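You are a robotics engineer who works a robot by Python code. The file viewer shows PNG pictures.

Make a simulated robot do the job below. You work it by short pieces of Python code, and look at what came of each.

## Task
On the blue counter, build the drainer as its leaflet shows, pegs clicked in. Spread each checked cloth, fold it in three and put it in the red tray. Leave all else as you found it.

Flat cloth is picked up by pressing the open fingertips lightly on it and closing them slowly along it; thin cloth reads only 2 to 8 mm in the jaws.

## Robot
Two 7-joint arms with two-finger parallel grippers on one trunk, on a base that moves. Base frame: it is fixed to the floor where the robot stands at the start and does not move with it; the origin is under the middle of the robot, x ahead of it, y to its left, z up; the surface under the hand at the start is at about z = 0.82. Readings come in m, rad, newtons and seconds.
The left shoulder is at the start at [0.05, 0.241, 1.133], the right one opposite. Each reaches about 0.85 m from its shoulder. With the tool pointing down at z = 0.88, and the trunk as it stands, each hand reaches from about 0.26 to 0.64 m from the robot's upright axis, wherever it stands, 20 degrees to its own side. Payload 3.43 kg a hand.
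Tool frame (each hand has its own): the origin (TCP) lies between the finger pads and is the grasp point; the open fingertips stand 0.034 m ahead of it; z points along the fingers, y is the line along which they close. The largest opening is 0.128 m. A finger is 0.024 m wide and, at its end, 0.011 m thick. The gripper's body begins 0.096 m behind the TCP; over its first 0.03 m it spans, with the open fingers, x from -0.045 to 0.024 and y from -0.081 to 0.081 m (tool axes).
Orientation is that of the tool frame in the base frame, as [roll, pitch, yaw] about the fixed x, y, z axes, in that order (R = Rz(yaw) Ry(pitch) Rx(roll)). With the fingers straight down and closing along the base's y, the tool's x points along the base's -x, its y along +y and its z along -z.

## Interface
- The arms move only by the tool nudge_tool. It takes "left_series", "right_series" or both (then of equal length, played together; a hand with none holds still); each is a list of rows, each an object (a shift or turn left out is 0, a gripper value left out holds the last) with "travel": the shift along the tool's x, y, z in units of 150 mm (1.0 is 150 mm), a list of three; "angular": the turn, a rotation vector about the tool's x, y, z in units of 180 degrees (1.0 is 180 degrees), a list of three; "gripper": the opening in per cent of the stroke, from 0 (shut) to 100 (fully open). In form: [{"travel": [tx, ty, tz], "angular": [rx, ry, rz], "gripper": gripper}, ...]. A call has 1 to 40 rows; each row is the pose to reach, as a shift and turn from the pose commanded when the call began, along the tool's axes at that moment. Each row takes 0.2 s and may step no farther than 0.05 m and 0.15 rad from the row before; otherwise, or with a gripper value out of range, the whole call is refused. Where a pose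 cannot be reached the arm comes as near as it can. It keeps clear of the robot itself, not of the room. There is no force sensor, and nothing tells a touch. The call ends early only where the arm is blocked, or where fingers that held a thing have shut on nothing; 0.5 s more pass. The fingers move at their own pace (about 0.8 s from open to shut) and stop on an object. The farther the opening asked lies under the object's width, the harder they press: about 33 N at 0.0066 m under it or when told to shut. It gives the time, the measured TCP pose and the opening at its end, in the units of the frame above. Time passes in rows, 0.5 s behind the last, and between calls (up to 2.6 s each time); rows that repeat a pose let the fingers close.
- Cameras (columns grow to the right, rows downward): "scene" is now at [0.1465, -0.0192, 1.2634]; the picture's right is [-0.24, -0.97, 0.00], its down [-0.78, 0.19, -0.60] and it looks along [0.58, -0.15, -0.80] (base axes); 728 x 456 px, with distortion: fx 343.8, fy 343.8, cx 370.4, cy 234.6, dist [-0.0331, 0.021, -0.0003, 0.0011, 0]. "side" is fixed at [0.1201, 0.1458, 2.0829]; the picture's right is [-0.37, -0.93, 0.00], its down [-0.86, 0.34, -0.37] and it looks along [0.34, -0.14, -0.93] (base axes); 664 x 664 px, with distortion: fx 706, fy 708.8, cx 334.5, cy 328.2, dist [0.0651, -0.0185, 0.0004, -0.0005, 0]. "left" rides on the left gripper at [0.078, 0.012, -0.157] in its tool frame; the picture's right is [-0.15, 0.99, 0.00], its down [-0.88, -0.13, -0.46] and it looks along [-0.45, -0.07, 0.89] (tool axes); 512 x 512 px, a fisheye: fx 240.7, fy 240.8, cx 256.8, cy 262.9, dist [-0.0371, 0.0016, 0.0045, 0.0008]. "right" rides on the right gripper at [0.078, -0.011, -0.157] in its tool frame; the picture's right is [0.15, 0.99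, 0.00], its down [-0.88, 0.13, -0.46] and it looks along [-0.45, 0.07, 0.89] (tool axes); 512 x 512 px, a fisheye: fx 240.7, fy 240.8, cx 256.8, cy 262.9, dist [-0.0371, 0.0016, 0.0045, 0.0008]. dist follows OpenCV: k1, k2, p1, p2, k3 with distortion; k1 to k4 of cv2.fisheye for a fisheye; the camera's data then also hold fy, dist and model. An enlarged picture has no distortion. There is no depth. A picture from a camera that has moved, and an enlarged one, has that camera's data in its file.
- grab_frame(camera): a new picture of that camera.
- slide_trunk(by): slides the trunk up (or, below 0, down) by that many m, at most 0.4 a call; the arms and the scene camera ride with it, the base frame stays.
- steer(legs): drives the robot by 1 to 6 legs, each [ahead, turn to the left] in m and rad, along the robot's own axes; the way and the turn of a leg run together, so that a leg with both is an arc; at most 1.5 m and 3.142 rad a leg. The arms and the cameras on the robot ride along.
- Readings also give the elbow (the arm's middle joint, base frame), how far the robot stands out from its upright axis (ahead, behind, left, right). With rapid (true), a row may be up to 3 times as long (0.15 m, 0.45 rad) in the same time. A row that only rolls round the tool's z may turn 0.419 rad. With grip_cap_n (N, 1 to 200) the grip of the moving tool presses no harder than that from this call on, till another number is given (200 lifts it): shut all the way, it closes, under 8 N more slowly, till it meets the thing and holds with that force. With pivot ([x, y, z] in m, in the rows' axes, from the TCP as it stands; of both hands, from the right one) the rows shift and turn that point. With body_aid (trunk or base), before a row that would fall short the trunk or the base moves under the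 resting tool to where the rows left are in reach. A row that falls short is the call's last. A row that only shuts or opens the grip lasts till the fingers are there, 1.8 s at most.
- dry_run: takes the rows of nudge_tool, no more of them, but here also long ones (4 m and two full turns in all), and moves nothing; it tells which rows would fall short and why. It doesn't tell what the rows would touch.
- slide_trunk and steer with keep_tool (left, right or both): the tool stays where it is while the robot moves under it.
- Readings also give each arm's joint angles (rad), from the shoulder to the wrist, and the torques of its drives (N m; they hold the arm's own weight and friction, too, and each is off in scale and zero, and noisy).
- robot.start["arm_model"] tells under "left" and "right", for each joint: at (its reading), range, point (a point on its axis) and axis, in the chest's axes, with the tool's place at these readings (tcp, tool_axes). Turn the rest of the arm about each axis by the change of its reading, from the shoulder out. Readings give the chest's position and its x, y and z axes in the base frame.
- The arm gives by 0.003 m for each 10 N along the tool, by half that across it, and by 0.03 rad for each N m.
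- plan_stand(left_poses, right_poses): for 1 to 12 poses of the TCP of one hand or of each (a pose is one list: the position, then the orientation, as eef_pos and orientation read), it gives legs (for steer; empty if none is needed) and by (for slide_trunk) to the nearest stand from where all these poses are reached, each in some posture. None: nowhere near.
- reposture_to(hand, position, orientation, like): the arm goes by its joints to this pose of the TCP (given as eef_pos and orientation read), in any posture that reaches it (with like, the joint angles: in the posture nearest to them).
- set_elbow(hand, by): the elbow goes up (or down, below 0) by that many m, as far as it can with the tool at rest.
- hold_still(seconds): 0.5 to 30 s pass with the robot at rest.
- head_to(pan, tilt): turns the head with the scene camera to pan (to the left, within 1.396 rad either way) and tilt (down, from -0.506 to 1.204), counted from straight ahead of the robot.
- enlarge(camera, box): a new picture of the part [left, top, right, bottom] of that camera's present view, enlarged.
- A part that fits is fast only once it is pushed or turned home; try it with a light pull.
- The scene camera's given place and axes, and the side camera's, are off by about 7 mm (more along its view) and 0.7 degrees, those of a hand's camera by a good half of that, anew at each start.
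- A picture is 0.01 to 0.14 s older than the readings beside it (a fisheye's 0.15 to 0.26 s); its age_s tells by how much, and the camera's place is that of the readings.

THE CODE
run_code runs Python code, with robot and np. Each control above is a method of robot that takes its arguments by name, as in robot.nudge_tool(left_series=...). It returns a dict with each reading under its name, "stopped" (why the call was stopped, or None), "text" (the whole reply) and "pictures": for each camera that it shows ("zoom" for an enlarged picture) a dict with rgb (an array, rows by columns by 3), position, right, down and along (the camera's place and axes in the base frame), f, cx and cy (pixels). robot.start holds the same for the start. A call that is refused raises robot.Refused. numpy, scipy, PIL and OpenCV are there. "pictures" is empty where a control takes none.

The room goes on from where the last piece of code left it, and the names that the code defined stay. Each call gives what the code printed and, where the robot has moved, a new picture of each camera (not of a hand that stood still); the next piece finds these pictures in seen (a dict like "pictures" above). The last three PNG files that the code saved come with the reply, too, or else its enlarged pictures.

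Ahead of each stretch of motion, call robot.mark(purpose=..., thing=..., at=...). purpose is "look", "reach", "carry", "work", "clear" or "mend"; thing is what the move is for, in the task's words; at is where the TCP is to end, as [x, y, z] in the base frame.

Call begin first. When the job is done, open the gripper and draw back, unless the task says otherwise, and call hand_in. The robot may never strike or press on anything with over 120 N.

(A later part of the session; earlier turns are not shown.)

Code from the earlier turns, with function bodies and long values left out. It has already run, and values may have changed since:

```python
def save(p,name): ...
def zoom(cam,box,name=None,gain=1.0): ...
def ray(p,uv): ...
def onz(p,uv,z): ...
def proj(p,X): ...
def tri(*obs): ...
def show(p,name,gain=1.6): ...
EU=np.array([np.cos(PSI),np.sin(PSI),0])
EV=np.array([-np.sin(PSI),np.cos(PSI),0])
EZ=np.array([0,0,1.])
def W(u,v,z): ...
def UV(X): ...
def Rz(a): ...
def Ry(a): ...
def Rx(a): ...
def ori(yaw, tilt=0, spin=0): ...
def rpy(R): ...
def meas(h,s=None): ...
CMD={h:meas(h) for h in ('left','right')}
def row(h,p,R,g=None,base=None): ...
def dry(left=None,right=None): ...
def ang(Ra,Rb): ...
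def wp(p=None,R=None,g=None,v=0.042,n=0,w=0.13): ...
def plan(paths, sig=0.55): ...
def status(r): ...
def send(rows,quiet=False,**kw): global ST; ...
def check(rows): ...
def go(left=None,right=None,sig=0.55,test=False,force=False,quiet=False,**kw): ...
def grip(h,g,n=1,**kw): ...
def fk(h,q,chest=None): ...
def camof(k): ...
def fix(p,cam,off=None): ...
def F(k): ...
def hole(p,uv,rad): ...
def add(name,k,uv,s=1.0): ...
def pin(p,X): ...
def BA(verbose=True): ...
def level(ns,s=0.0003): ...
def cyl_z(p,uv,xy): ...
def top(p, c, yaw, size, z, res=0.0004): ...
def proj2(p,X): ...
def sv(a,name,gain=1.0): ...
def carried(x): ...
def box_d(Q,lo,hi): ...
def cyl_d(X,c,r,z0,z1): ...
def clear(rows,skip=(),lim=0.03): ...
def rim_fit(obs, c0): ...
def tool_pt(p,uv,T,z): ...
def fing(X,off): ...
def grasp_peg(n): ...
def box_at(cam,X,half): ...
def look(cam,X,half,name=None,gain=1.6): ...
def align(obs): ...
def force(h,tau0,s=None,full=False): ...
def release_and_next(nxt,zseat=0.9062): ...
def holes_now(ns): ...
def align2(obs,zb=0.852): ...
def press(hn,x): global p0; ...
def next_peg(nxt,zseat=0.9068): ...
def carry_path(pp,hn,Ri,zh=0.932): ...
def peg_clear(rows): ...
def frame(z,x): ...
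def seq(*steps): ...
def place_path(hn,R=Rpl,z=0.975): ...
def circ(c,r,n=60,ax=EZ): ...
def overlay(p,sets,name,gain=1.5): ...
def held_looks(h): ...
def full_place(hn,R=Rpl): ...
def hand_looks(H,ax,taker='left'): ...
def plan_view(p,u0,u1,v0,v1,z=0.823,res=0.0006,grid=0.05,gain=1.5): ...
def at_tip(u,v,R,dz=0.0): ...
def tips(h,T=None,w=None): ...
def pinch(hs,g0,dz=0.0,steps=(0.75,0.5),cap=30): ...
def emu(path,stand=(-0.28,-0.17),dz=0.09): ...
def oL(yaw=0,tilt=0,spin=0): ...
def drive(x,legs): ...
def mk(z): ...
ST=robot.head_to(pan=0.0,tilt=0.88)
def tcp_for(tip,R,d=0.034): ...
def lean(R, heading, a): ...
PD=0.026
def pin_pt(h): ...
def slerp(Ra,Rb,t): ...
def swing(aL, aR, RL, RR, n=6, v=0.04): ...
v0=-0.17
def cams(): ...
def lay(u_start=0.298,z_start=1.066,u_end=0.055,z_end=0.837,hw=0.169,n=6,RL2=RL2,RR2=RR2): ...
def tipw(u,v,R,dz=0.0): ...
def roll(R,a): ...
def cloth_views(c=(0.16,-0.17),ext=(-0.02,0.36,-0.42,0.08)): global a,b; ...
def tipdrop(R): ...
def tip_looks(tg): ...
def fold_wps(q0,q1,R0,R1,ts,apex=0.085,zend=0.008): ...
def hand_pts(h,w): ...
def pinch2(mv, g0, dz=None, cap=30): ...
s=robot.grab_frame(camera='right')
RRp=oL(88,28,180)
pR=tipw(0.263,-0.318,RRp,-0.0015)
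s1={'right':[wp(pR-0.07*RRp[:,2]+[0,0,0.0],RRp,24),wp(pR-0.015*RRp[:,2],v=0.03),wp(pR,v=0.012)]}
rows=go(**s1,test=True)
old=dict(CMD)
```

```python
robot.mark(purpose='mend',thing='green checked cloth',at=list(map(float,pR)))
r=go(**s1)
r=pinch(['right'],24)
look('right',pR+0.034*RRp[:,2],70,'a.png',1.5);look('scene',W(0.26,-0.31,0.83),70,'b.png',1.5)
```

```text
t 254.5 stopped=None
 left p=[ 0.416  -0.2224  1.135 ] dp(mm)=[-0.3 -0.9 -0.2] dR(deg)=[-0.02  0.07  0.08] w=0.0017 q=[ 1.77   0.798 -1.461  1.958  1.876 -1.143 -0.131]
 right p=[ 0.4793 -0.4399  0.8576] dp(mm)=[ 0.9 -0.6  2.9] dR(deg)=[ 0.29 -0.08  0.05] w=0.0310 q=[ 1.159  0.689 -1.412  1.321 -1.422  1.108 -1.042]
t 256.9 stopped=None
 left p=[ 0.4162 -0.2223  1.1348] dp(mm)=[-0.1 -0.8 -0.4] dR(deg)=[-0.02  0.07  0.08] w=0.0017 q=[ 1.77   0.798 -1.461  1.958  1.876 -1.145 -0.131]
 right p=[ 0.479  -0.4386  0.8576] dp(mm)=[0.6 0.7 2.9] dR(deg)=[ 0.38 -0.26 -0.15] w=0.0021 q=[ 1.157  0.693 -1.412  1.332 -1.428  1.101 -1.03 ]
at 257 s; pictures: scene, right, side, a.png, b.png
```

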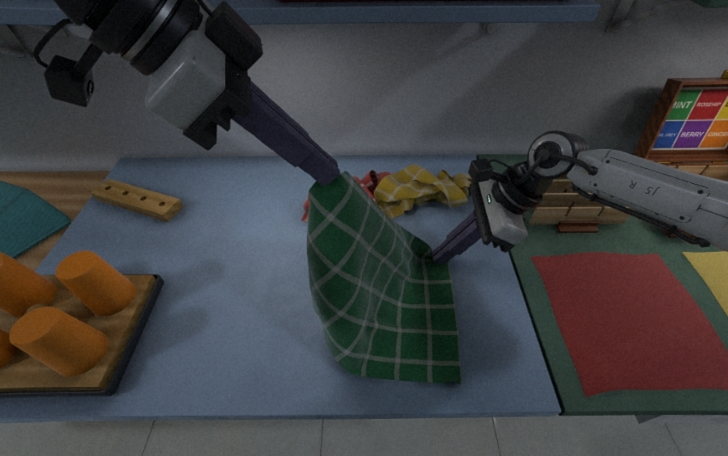

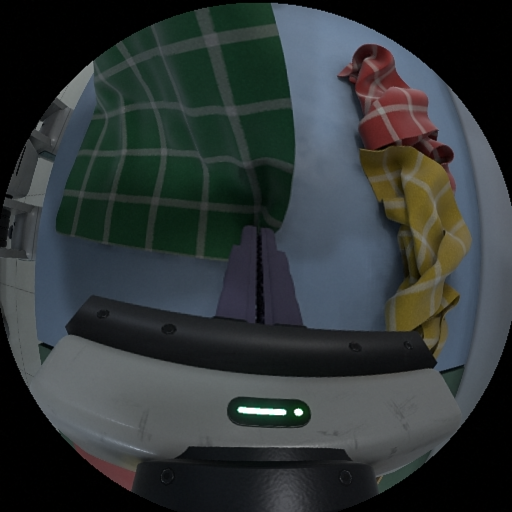

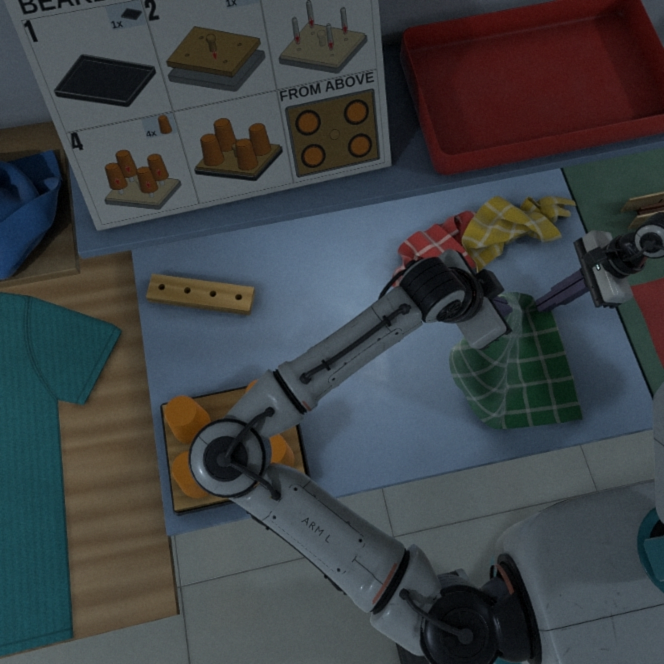

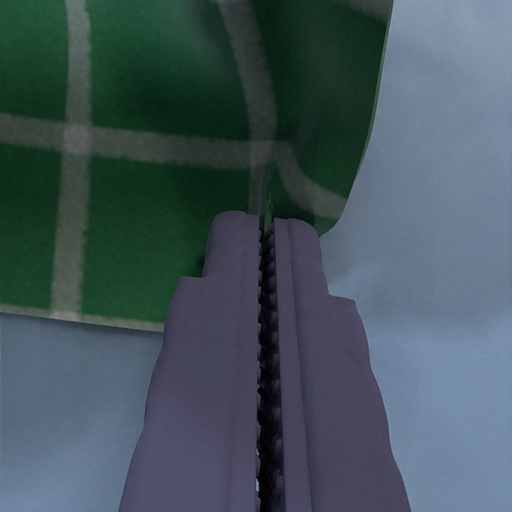

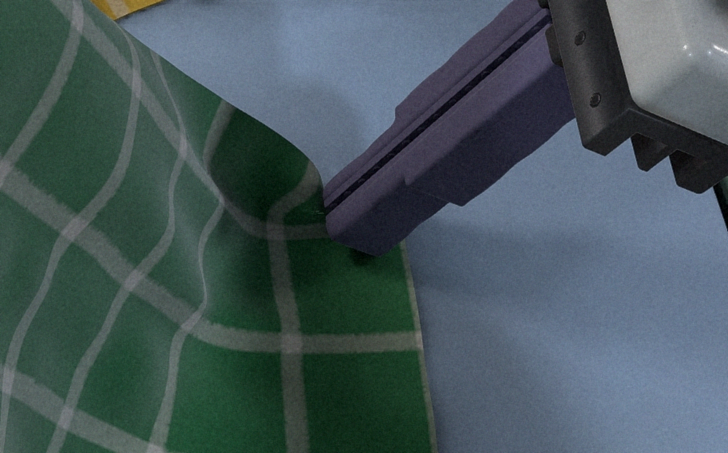

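```python
s2=swing(W(0.02,v0+0.172,1.09),W(0.02,v0-0.172,1.09),oL(-82,40),oL(85,40,180),v=0.032)
robot.mark(purpose='mend',thing='green checked cloth',at=list(map(float,s2['right'][-1]['p'])))
r=go(**s2,sig=0.8)
tauL0=None
look('scene',W(0.02,v0,0.97),260,'a.png',1.5)
```

```text
t 260.1 stopped=None
 left p=[ 0.2903 -0.0621  1.1093] dp(mm)=[-0.1 -0.6 -0.6] dR(deg)=[-0.22  0.16  0.13] w=0.0017 q=[ 1.651  1.597 -1.361  2.433  2.187 -1.173 -0.618]
 right p=[ 0.2327 -0.4341  1.1102] dp(mm)=[0.8 0.  0.3] dR(deg)=[-0.27  0.14  0.08] w=0.0021 q=[ 1.344  1.546 -1.047  2.414 -0.953  1.197 -0.63 ]
at 261 s; pictures: scene, right, left, side, a.png
```

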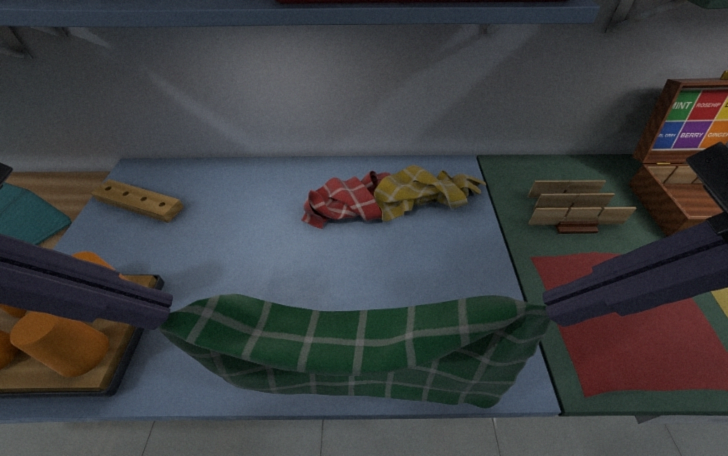

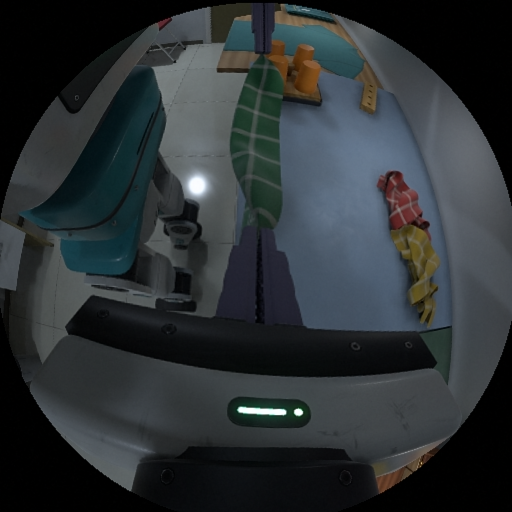

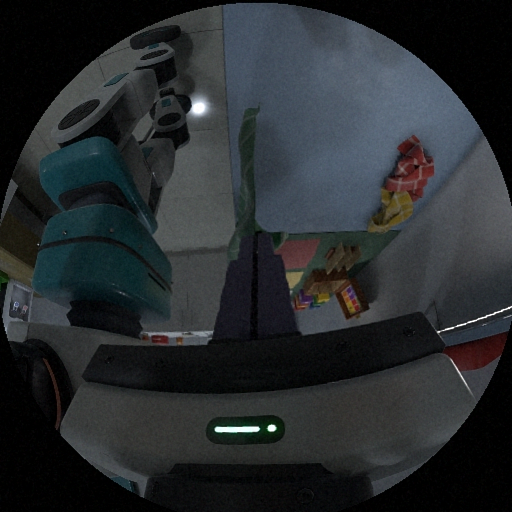

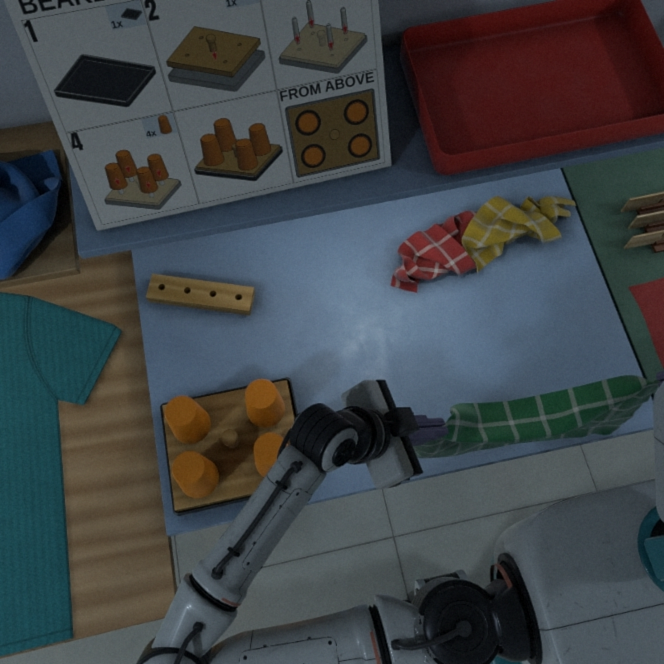

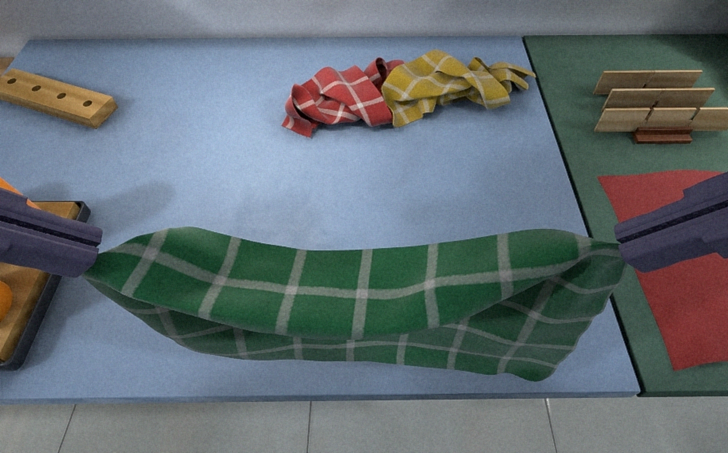

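```python
a=look('left',W(0.03,-0.01,0.89),70,'a.png',2.5)
b=look('scene',W(0.03,-0.02,0.89),70,'b.png',1.8)
c=look('scene',W(0.02,-0.32,0.86),70,'c.png',1.8)
```

```text
at 262 s; pictures: a.png, b.png, c.png
```

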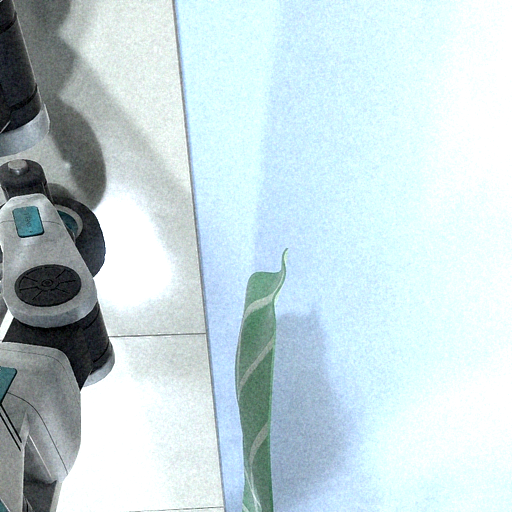

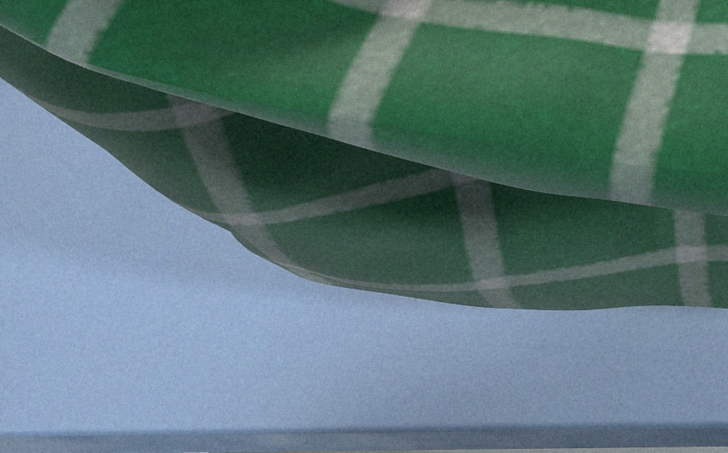

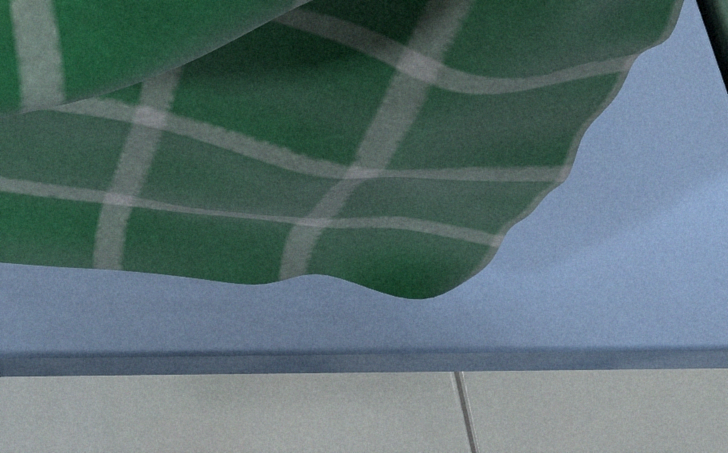

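```python
def lay_away(u0,z0,u1,hw0,hw1,RL1,RR1,lead=0.018,n=6,dz=0.003,vc=None):
    vc=v0 if vc is None else vc
    L=[];Rr=[];RL0,RR0=CMD['left'][1],CMD['right'][1]
    eL=tipw(u1,vc+hw1,RL1,dz);eR=tipw(u1,vc-hw1,RR1,dz)
    sL=tcp_for(W(u0,vc+hw0,z0),RL0,PD);sR=tcp_for(W(u0,vc-hw0,z0),RR0,PD)
    L.append(wp(sL,v=0.02));Rr.append(wp(sR,v=0.02))
    for t in np.linspace(0,1,n+1)[1:]:
        b=lead*np.sin(np.pi*min(1,t*1.0)**0.6)*EZ
        L.append(wp(sL+(eL-sL)*t+b,slerp(RL0,RL1,t),v=0.026));Rr.append(wp(sR+(eR-sR)*t+b,slerp(RR0,RR1,t),v=0.026))
    return {'left':L,'right':Rr}
s3=lay_away(0.010,1.068,0.268,0.172,0.178,oL(-90,35),oL(88,28,180))
rows=go(**s3,test=True);clear(rows,skip=('counter',),lim=0.07)
for p,R,g in rows['right']: print(UV(p+PD*R[:,2]))
```

```text
17 rows: every row is in reach
clearance: {'l:GFR': (0.035, 12)}
[ 0.0179 -0.342   1.0852]
[ 0.0159 -0.342   1.0717]
[ 0.029  -0.342   1.0583]
[ 0.05   -0.3421  1.0457]
[ 0.0699 -0.3421  1.0307]
[ 0.089  -0.3422  1.0145]
[ 0.1075 -0.3422  0.9976]
[ 0.1257 -0.3423  0.9804]
[ 0.1437 -0.3423  0.963 ]
[ 0.1615 -0.3424  0.9453]
[ 0.1792 -0.3425  0.9276]
[ 0.1968 -0.3425  0.9097]
[ 0.2143 -0.3426  0.8917]
[ 0.2317 -0.3427  0.8738]
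[ 0.2491 -0.3427  0.8559]
[ 0.2634 -0.3428  0.8412]
[ 0.2682 -0.3428  0.8363]
at 262 s; pictures: scene, side
```

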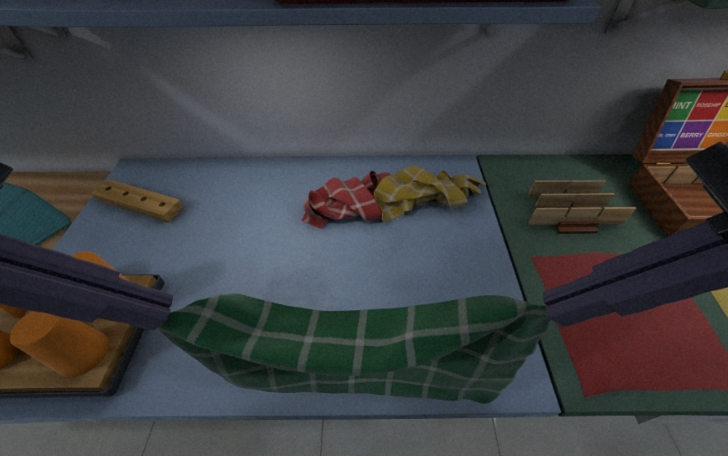

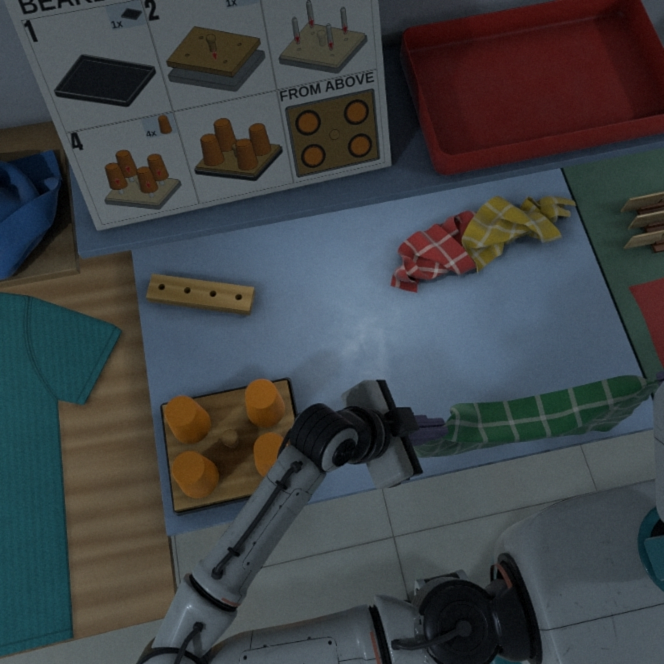

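```python
s3=lay_away(0.010,1.068,0.268,0.172,0.178,oL(-90,30),oL(88,28,180))
rows=go(**s3,test=True);clear(rows,skip=('counter',),lim=0.07)
robot.mark(purpose='work',thing='green checked cloth (spread it)',at=list(map(float,s3['right'][-1]['p'])))
r=go(**s3)
cloth_views()
```

```text
17 rows: every row is in reach
clearance: {'l:GFR': (0.048, 13)}
t 266.2 stopped=None
 left p=[ 0.5372 -0.1038  0.8584] dp(mm)=[ 0.  -0.5 -0.6] dR(deg)=[-0.02  0.03  0.05] w=0.0017 q=[ 1.288  0.735 -1.63   1.243  1.969 -1.049 -1.255]
 right p=[ 0.4787 -0.4695  0.8589] dp(mm)=[ 0.1  0.2 -0.3] dR(deg)=[ 0.09  0.06 -0.13] w=0.0021 q=[ 1.161  0.73  -1.405  1.292 -1.389  1.131 -1.11 ]
at 266 s; pictures: scene, right, left, side, a.png, b.png
```

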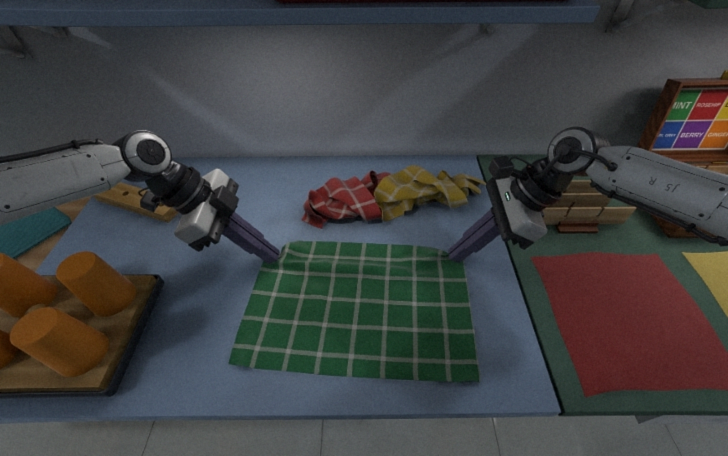

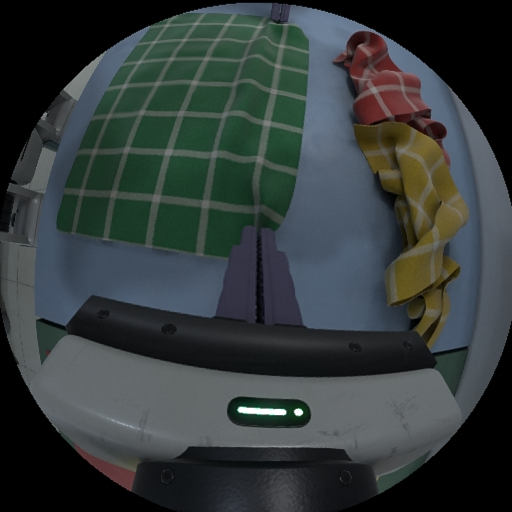

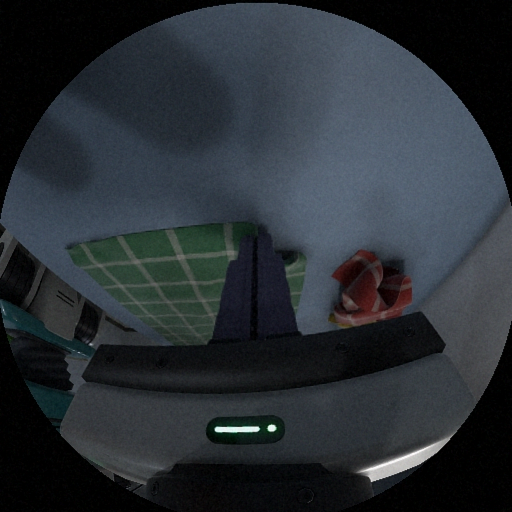

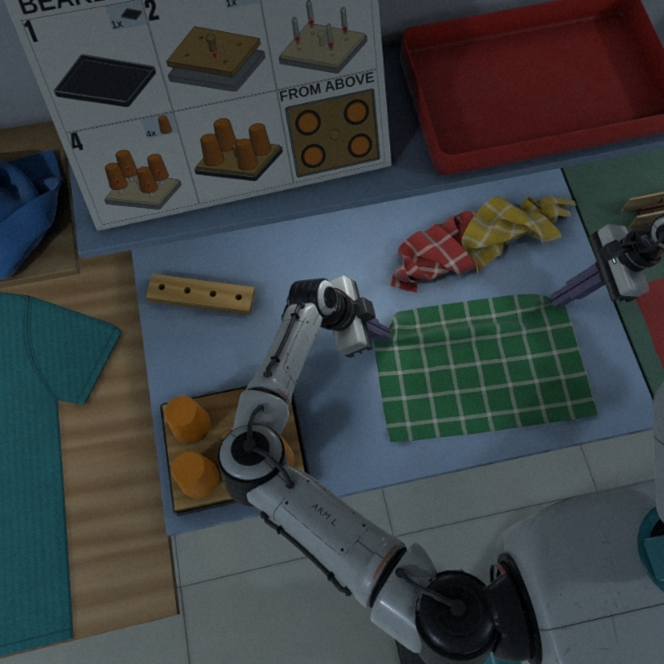

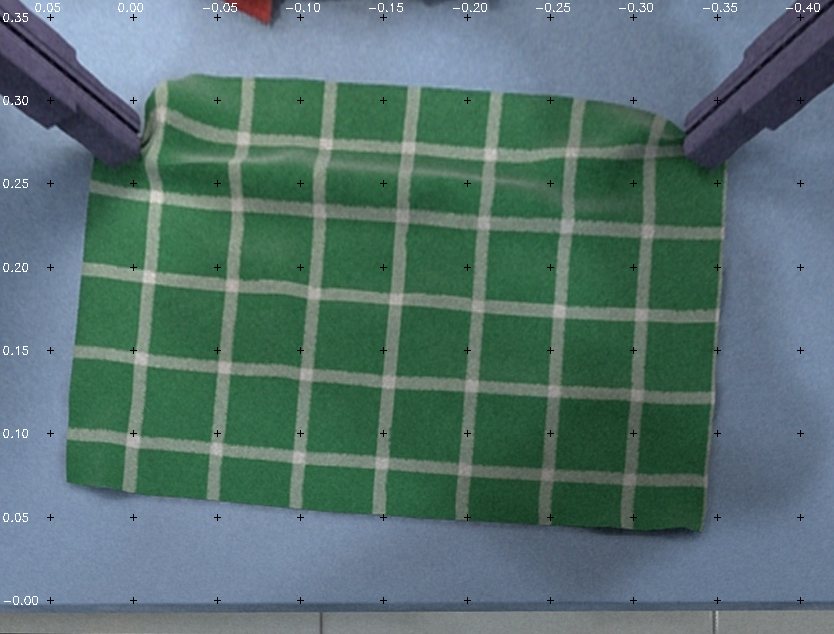

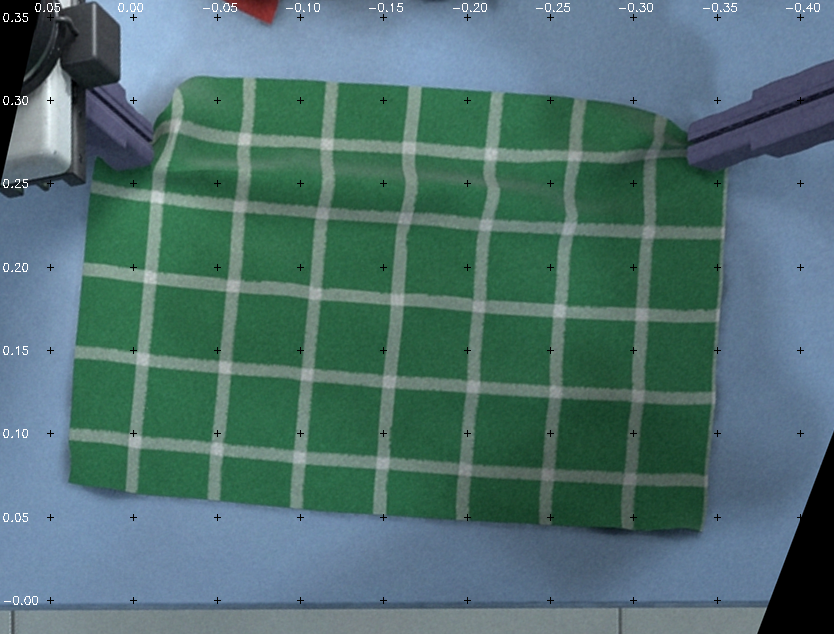

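```python
a=look('left',W(0.29,0.0,0.825),60,'a.png',2.2)
b=look('scene',W(0.29,-0.01,0.825),55,'b.png',1.8)
c=look('right',W(0.29,-0.02,0.825),45,'c.png',1.8)
```

```text
at 266 s; pictures: a.png, b.png, c.png
```

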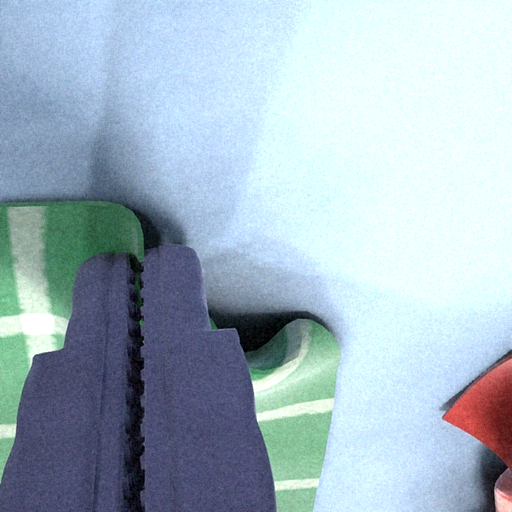

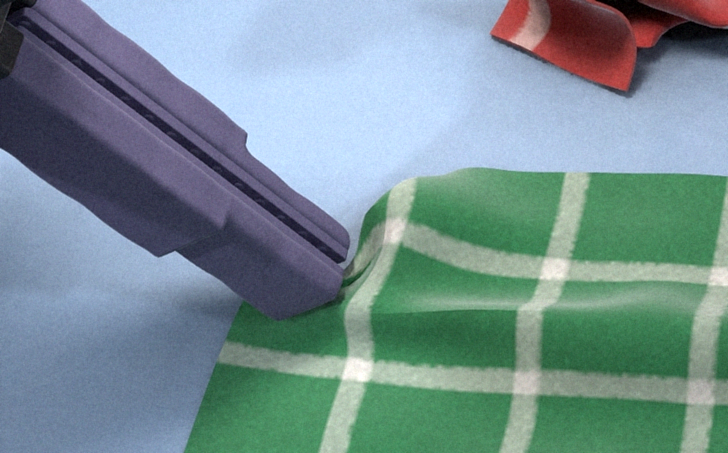

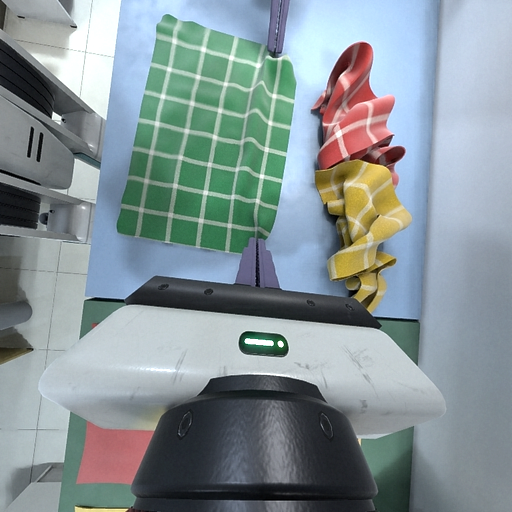

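```python
RRn=oL(86,14,180)
pL0,RL0=CMD['left'];pR0,RR0=CMD['right']
rows={'left':[],'right':[]}
for h,(p,R) in (('left',CMD['left']),('right',CMD['right'])):
    q=p-0.0035*EZ
    rows[h]=[(q,R,0),(q,R,22),(q+0.004*EU,R,22),(q+0.009*EU,R,22),(q+0.012*EU,R,22)]
old=dict(CMD)
for h in rows: CMD[h]=rows[h][-1][:2]
pn=tipw(0.091,0.030,RRn,-0.0015)
s4={'left':[wp(CMD['left'][0]+0.03*EZ,v=0.03),wp(CMD['left'][0]+0.05*EZ+0.02*EV,oL(-94,38)),wp(CMD['left'][0]+0.05*EZ+0.025*EV,oL(-94,40))],
    'right':[wp(CMD['right'][0]+0.03*EZ,v=0.03),wp(W(0.15,-0.17,0.935),oL(87,22,180),24),wp(pn+0.06*EZ-0.012*EV,RRn)]}
r2=plan(s4);CMD.update(old)
allr={h:rows[h]+r2[h] for h in rows}
print(check(allr));clear(allr,skip=('counter',),lim=0.08)
```

```text
every row is in reach
clearance: {'l:shelf': (0.061, 11), 'l:GFR': (0.066, 0), 'r:shelf': (0.069, 6), 'b:hands': (0.071, 17)}
at 266 s; pictures: scene, side
```

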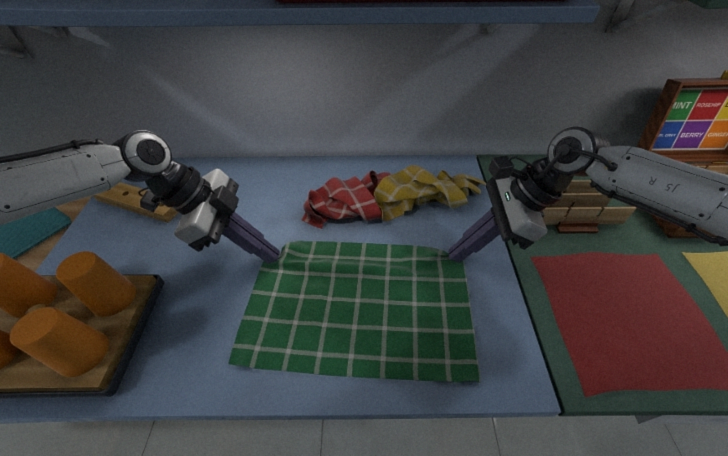

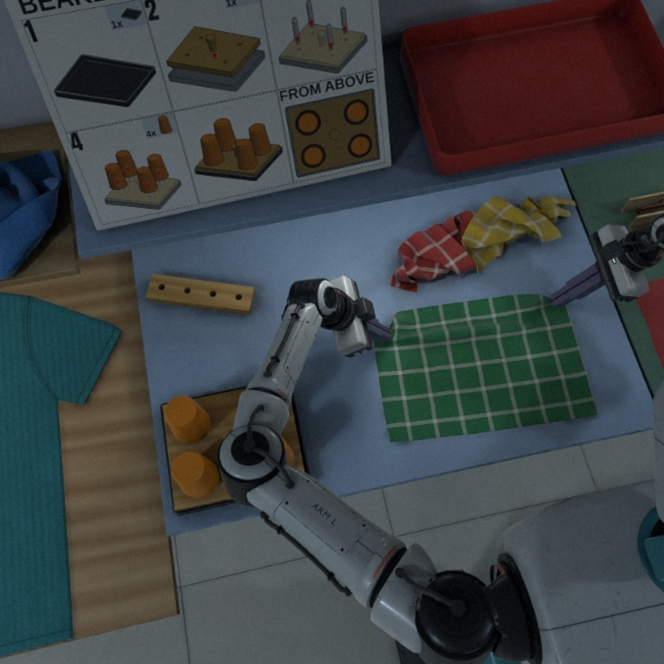

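```python
old=dict(CMD)
for h in rows: CMD[h]=rows[h][-1][:2]
s4={'left':[wp(CMD['left'][0]+0.025*EZ,v=0.03),wp(CMD['left'][0]+0.045*EZ+0.02*EV,oL(-94,36))],
    'right':[wp(CMD['right'][0]+0.025*EZ,v=0.03),wp(CMD['right'][0]+0.06*EZ-0.03*EU+0.01*EV,oL(88,27,180))]}
r2=plan(s4);CMD.update(old)
allr={h:rows[h]+r2[h] for h in rows}
robot.mark(purpose='clear',thing='green checked cloth',at=list(map(float,allr['right'][-1][0])))
r=send(allr)
cloth_views()
```

```text
t 268.8 stopped=None
 left p=[ 0.5522 -0.0862  0.8995] dp(mm)=[ 0.  -0.8 -1. ] dR(deg)=[-0.02 -0.17 -0.05] w=0.0277 q=[ 1.288  0.745 -1.517  1.119  2.084 -1.215 -1.45 ]
 right p=[ 0.4629 -0.4569  0.9151] dp(mm)=[ 0.5  0.1 -0.6] dR(deg)=[ 0.22 -0.02 -0.21] w=0.0281 q=[ 1.244  0.799 -1.391  1.48  -1.41   1.197 -0.948]
at 269 s; pictures: scene, right, left, side, a.png, b.png
```

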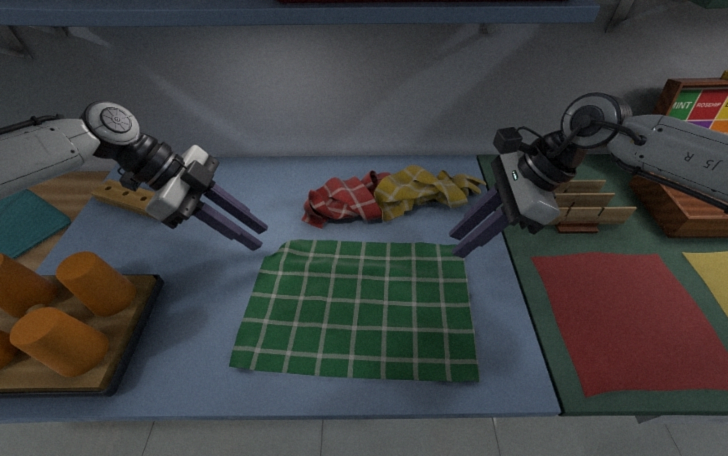

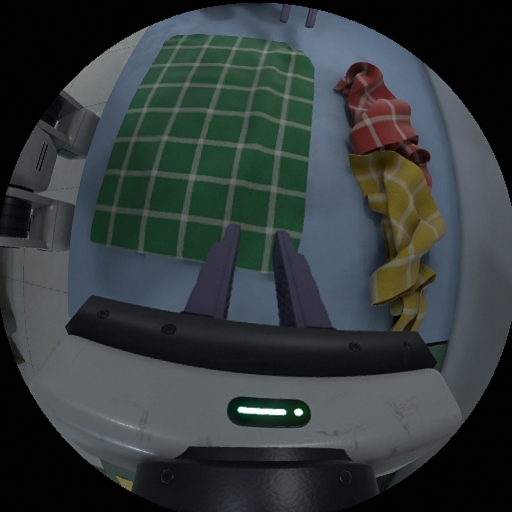

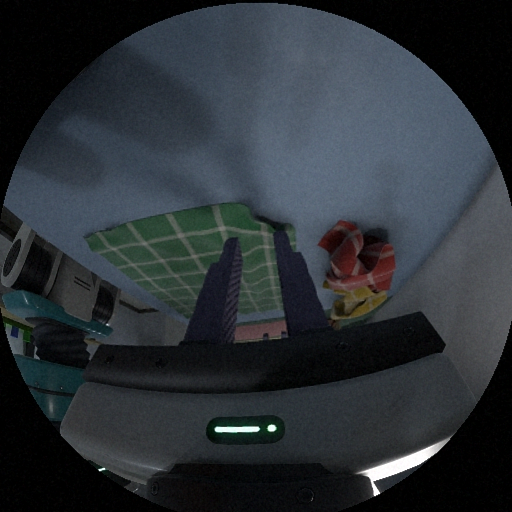

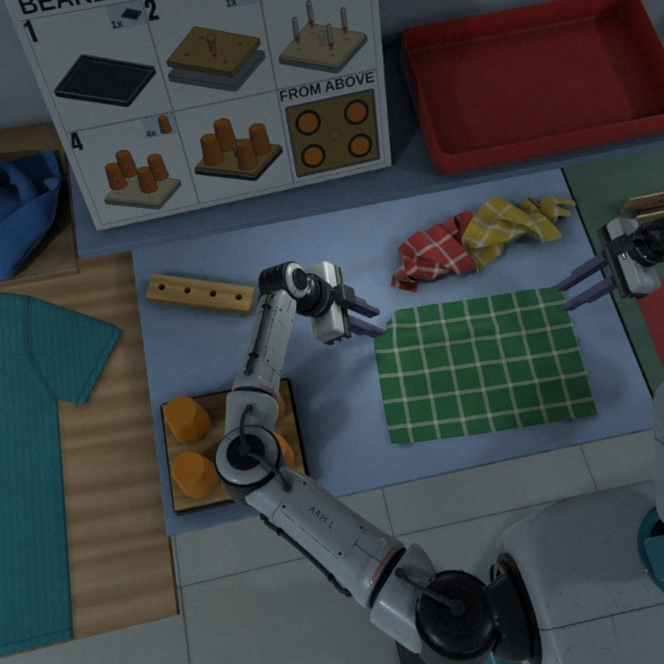

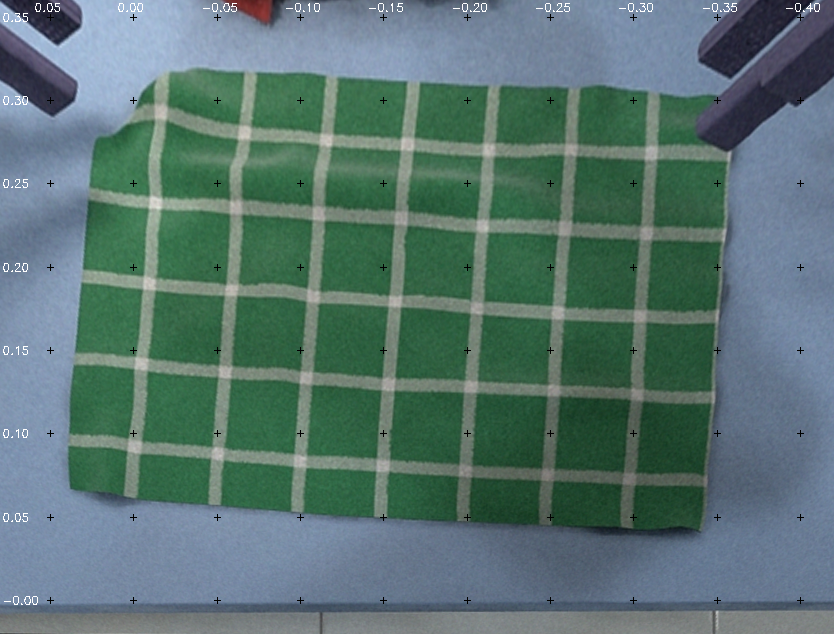

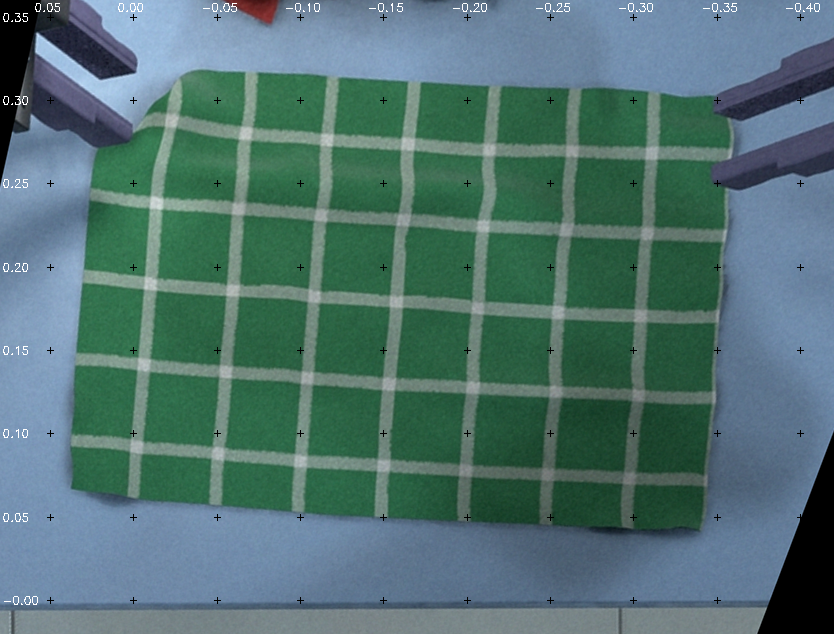

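```python
def fold_plan(side,qf,qn,d,Rf0,Rf1,Rn0,Rn1,apex=0.095,zend=0.014,dzf=-0.0015,dzn=-0.0015,shrink=0.0,ts=np.linspace(0,1,9)[1:]):
    # side: hand on the far corner; qf,qn: pinch points (u,v); d: their shift
    o='right' if side=='left' else 'left';qf=np.array(qf);qn=np.array(qn);d=np.array(d)
    pf=tipw(*qf,Rf0,dzf);pn=tipw(*qn,Rn0,dzn)
    e=(qf-qn)/np.linalg.norm(qf-qn)
    def path(q,R0,R1,p0,sh):
        L=[];tip0=p0+0.030*R0[:,2]
        for t in ts:
            s=0.5*t+0.5*(1-np.cos(np.pi*t))/2;R=slerp(R0,R1,t)
            dd=d*s+sh*min(1,3*t);z=apex*np.sin(np.pi*t)+zend*t
            L.append(wp(tip0+dd[0]*EU+dd[1]*EV+z*EZ-0.030*R[:,2],R,v=0.024))
        return L
    return {side:(pf,Rf0),o:(pn,Rn0)},{side:path(qf,Rf0,Rf1,pf,-e*shrink/2),o:path(qn,Rn0,Rn1,pn,e*shrink/2)}
def approach(tg,g=24,back=0.05):
    return {h:[wp(p+back*EZ-0.01*R[:,2],R,g),wp(p+0.012*EZ,v=0.03),wp(p,v=0.012)] for h,(p,R) in tg.items()}
for tl,tr in ((45,12),(42,8),(38,12)):
  for el,er in ((-5,55),(-15,62)):
    tg,fw=fold_plan('left',(0.262,0.014),(0.090,0.029),(-0.016,-0.222),oL(-94,tl),oL(-94,el),oL(86,tr,180),oL(86,er,180))
    ap=approach(tg);ap['left'][0]=wp(CMD['left'][0],tg['left'][1],24)
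    r=seq(ap,fw);print(tl,tr,el,er,check(r)[:300]);clear(r,skip=('counter',),lim=0.06)
```

```text
45 12 -5 55 every row is in reach
clearance: {'l:shelf': (0.019, 21), 'l:leaflet': (0.047, 21), 'l:GFR': (0.055, 13), 'b:hands': (0.041, 29)}
45 12 -15 62 left hand would fall short: row 30 (row 30: the arm would meet the robot's body; short by 0.007 m and 0.017 rad; the last pose is in reach with the trunk moved by -0.05 m; with body_aid the robot looks for a place from which the rows are in reach)
clearance: {'l:shelf': (0.018, 21), 'l:leaflet': (0.047, 21), 'l:GFR': (0.055, 13), 'b:hands': (0.037, 29)}
42 8 -5 55 right hand would fall short: row 12, 13, 14 (row 12: the arm would meet the robot's body; short by 0.005 m and 0.0 rad; another posture of the arm reaches the last pose; with body_aid the robot looks for a place from which the rows are in reach)
clearance: {'l:shelf': (0.019, 21), 'l:leaflet': (0.047, 21), 'l:GFR': (0.06, 13), 'b:hands': (0.035, 13)}
42 8 -15 62 left hand would fall short: row 30 (row 30: the arm would meet the robot's body; short by 0.007 m and 0.017 rad; the last pose is in reach with the trunk moved by -0.05 m; with body_aid the robot looks for a place from which the rows are in reach)
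right hand would fall short: row 12, 13, 14 (row 12:
clearance: {'l:shelf': (0.018, 20), 'l:leaflet': (0.047, 20), 'l:GFR': (0.06, 13), 'b:hands': (0.035, 17)}
38 12 -5 55 every row is in reach
clearance: {'l:shelf': (0.019, 21), 'l:leaflet': (0.047, 21), 'b:hands': (0.034, 13)}
38 12 -15 62 left hand would fall short: row 30 (row 30: the arm would meet the robot's body; short by 0.008 m and 0.017 rad; the last pose is in reach with the trunk moved by -0.05 m; with body_aid the robot looks for a place from which the rows are in reach)
clearance: {'l:shelf': (0.018, 20), 'l:leaflet': (0.047, 20), 'b:hands': (0.033, 17)}
at 269 s; pictures: scene, side
```

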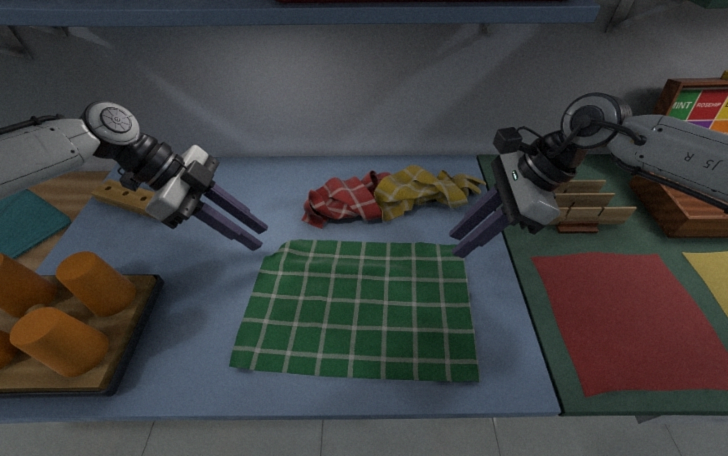

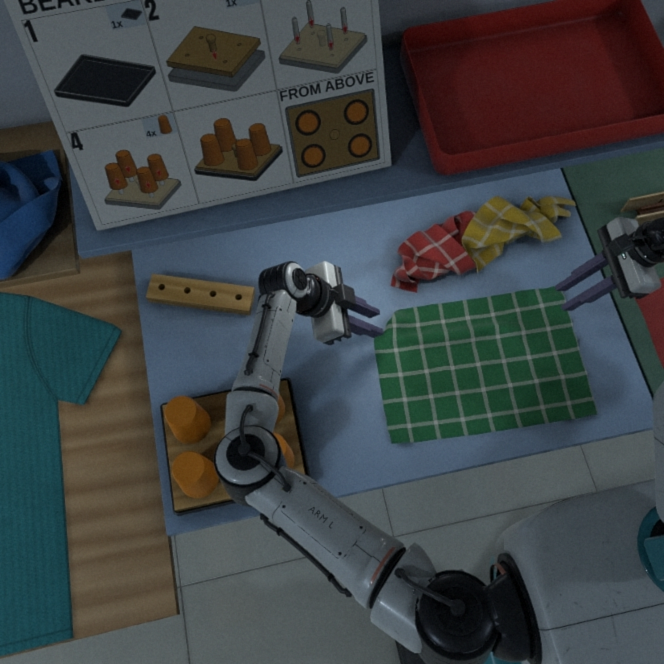

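```python
def pinch_pair(g0=24,slide=0.014,cap=30,steps=(0.75,0.5)):
    pl,pr=pin_pt('left'),pin_pt('right');e=pl-pr;e[2]=0;e/=np.linalg.norm(e);rows={}
    for h,s in (('left',-1),('right',1)):
        p,R=CMD[h];q=p+s*slide*e
        rows[h]=[(p+s*slide*0.5*e,R,g0),(q,R,g0)]+[(q,R,max(11,g0*k)) for k in steps]+[(q,R,0)]*3
    return send(rows,grip_cap_n=cap)
def fold_from(side,d,Rf1,Rn1,apex=0.095,zend=0.014,ts=np.linspace(0,1,9)[1:],dn=None,v=0.024):
    o='right' if side=='left' else 'left';out={}
    for h,R1,dd in ((side,Rf1,d),(o,Rn1,d if dn is None else dn)):
        p0,R0=CMD[h];tip0=p0+0.030*R0[:,2];L=[]
        for t in ts:
            s=0.5*t+0.5*(1-np.cos(np.pi*t))/2;R=slerp(R0,R1,t);z=apex*np.sin(np.pi*t)+zend*t
            L.append(wp(tip0+dd[0]*s*EU+dd[1]*s*EV+z*EZ-0.030*R[:,2],R,v=v))
        out[h]=L
    return out
RL0,RR0=oL(-92,45),oL(88,13,180)
tg={'left':(tipw(0.262,0.014,RL0,-0.0015),RL0),'right':(tipw(0.088,0.028,RR0,-0.0015),RR0)}
ap=approach(tg);ap['left'][0]=wp(tg['left'][0]+0.04*EZ+0.015*EV,RL0,24)
old=dict(CMD)
CMD['left']=(tg['left'][0]-0.014*EU,RL0);CMD['right']=(tg['right'][0]+0.014*EU,RR0)
for RL1,RR1 in ((oL(-92,-5),oL(88,55,180)),(oL(-92,0),oL(88,58,180))):
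    fw=fold_from('left',(-0.016,-0.222),RL1,RR1);rr=plan(fw);clear(rr,skip=('counter',),lim=0.06)
CMD.update(old)
r0=plan(ap);allr={h:r0[h]+rr[h] for h in r0};print(check(allr))
robot.mark(purpose='reach',thing='green checked cloth',at=list(map(float,tg['right'][0])))
r=go(**ap)
r=pinch_pair()
tip_looks({h:CMD[h] for h in ('left','right')})
```

```text
clearance: {'l:shelf': (0.035, 7), 'l:GFR': (0.04, 0), 'b:hands': (0.037, 14)}
clearance: {'l:shelf': (0.036, 7), 'l:GFR': (0.039, 0), 'b:hands': (0.044, 0)}
every row is in reach
t 272.1 stopped=None
 left p=[ 0.5339 -0.09    0.8539] dp(mm)=[-0.  -0.9  2.5] dR(deg)=[-0.12 -0.12 -0.02] w=0.0310 q=[ 1.119  0.756 -1.456  1.063  2.222 -1.141 -1.62 ]
 right p=[ 0.3607 -0.0649  0.8579] dp(mm)=[-0.1  0.9  2.4] dR(deg)=[-0.11 -0.    0.17] w=0.0312 q=[ 1.258 -0.236 -1.688  1.278 -1.854  1.222  0.014]
t 279.5 stopped=None
 left p=[ 0.52   -0.0874  0.8539] dp(mm)=[-0.4 -2.   2.5] dR(deg)=[-0.25 -0.18 -0.11] w=0.0065 q=[ 1.126  0.808 -1.496  1.152  2.243 -1.096 -1.609]
 right p=[ 0.3738 -0.0687  0.8579] dp(mm)=[-0.5  0.9  2.4] dR(deg)=[ 0.36 -0.27  0.19] w=0.0023 q=[ 1.262 -0.229 -1.679  1.246 -1.843  1.211 -0.028]
at 280 s; pictures: scene, right, left, side, a.png, b.png
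```

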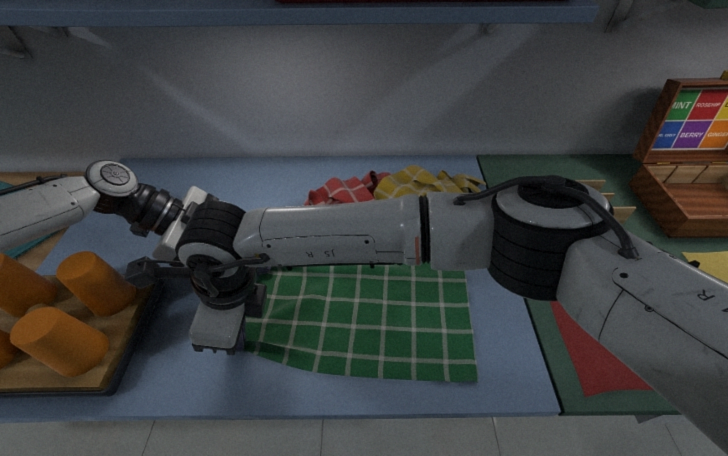

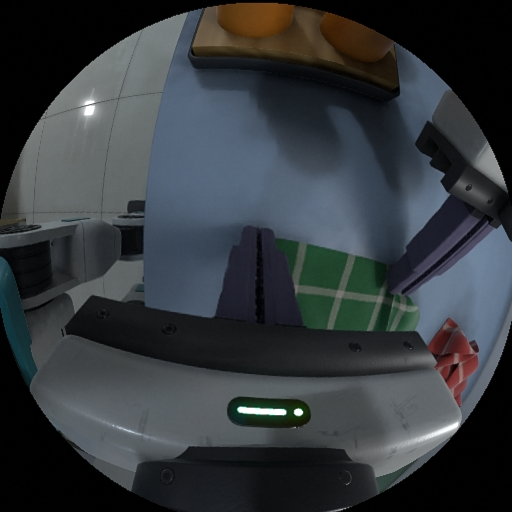

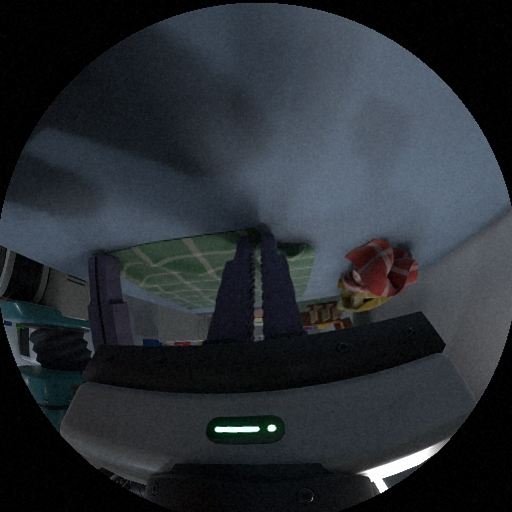

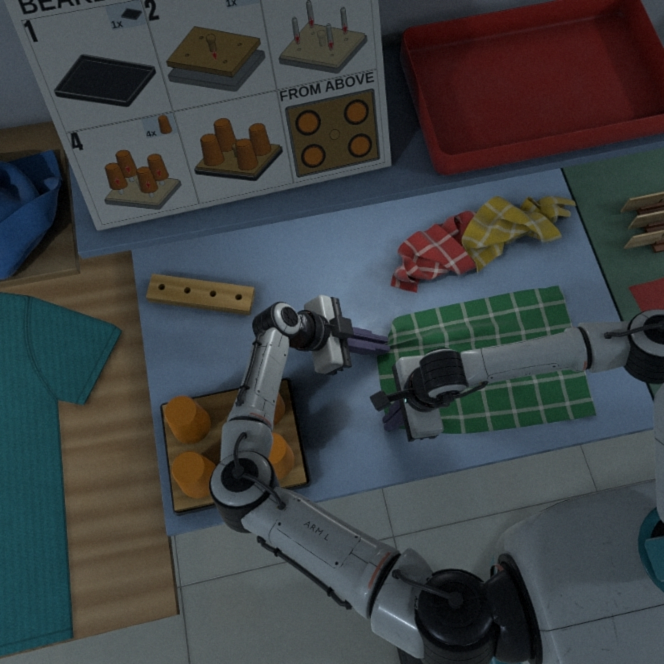

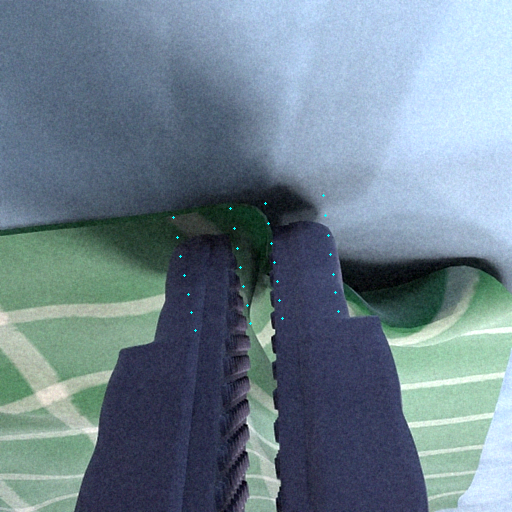

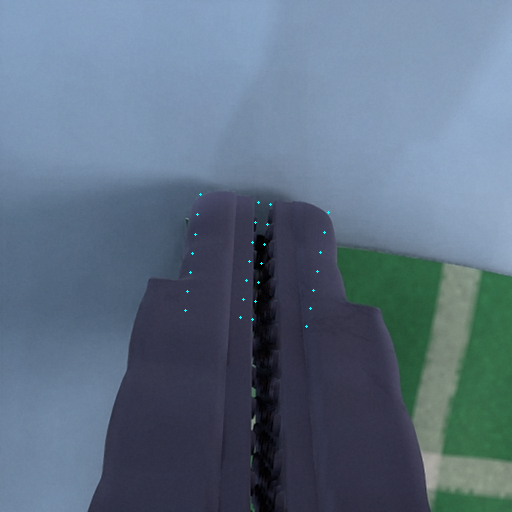

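```python
fw=fold_from('left',(-0.016,-0.222),oL(-92,-5),oL(88,55,180),apex=0.095,zend=0.020)
robot.mark(purpose='work',thing='green checked cloth (fold the first third)',at=list(map(float,fw['right'][-1]['p'])))
r=go(**fw)
cloth_views()
```

```text
t 283.2 stopped=None
 left p=[ 0.4652 -0.3259  0.8795] dp(mm)=[ 0.  -0.4 -0.5] dR(deg)=[ 0.03 -0.39  0.14] w=0.0027 q=[ 1.513 -0.117 -1.894  1.002  1.648 -1.351 -0.482]
 right p=[ 0.3209 -0.3046  0.8644] dp(mm)=[ 0.8 -0.8  0.9] dR(deg)=[ 0.11 -0.04 -0.36] w=0.0023 q=[ 0.836  0.942 -1.459  1.96  -1.365  0.522 -0.997]
at 283 s; pictures: scene, right, left, side, a.png, b.png
```

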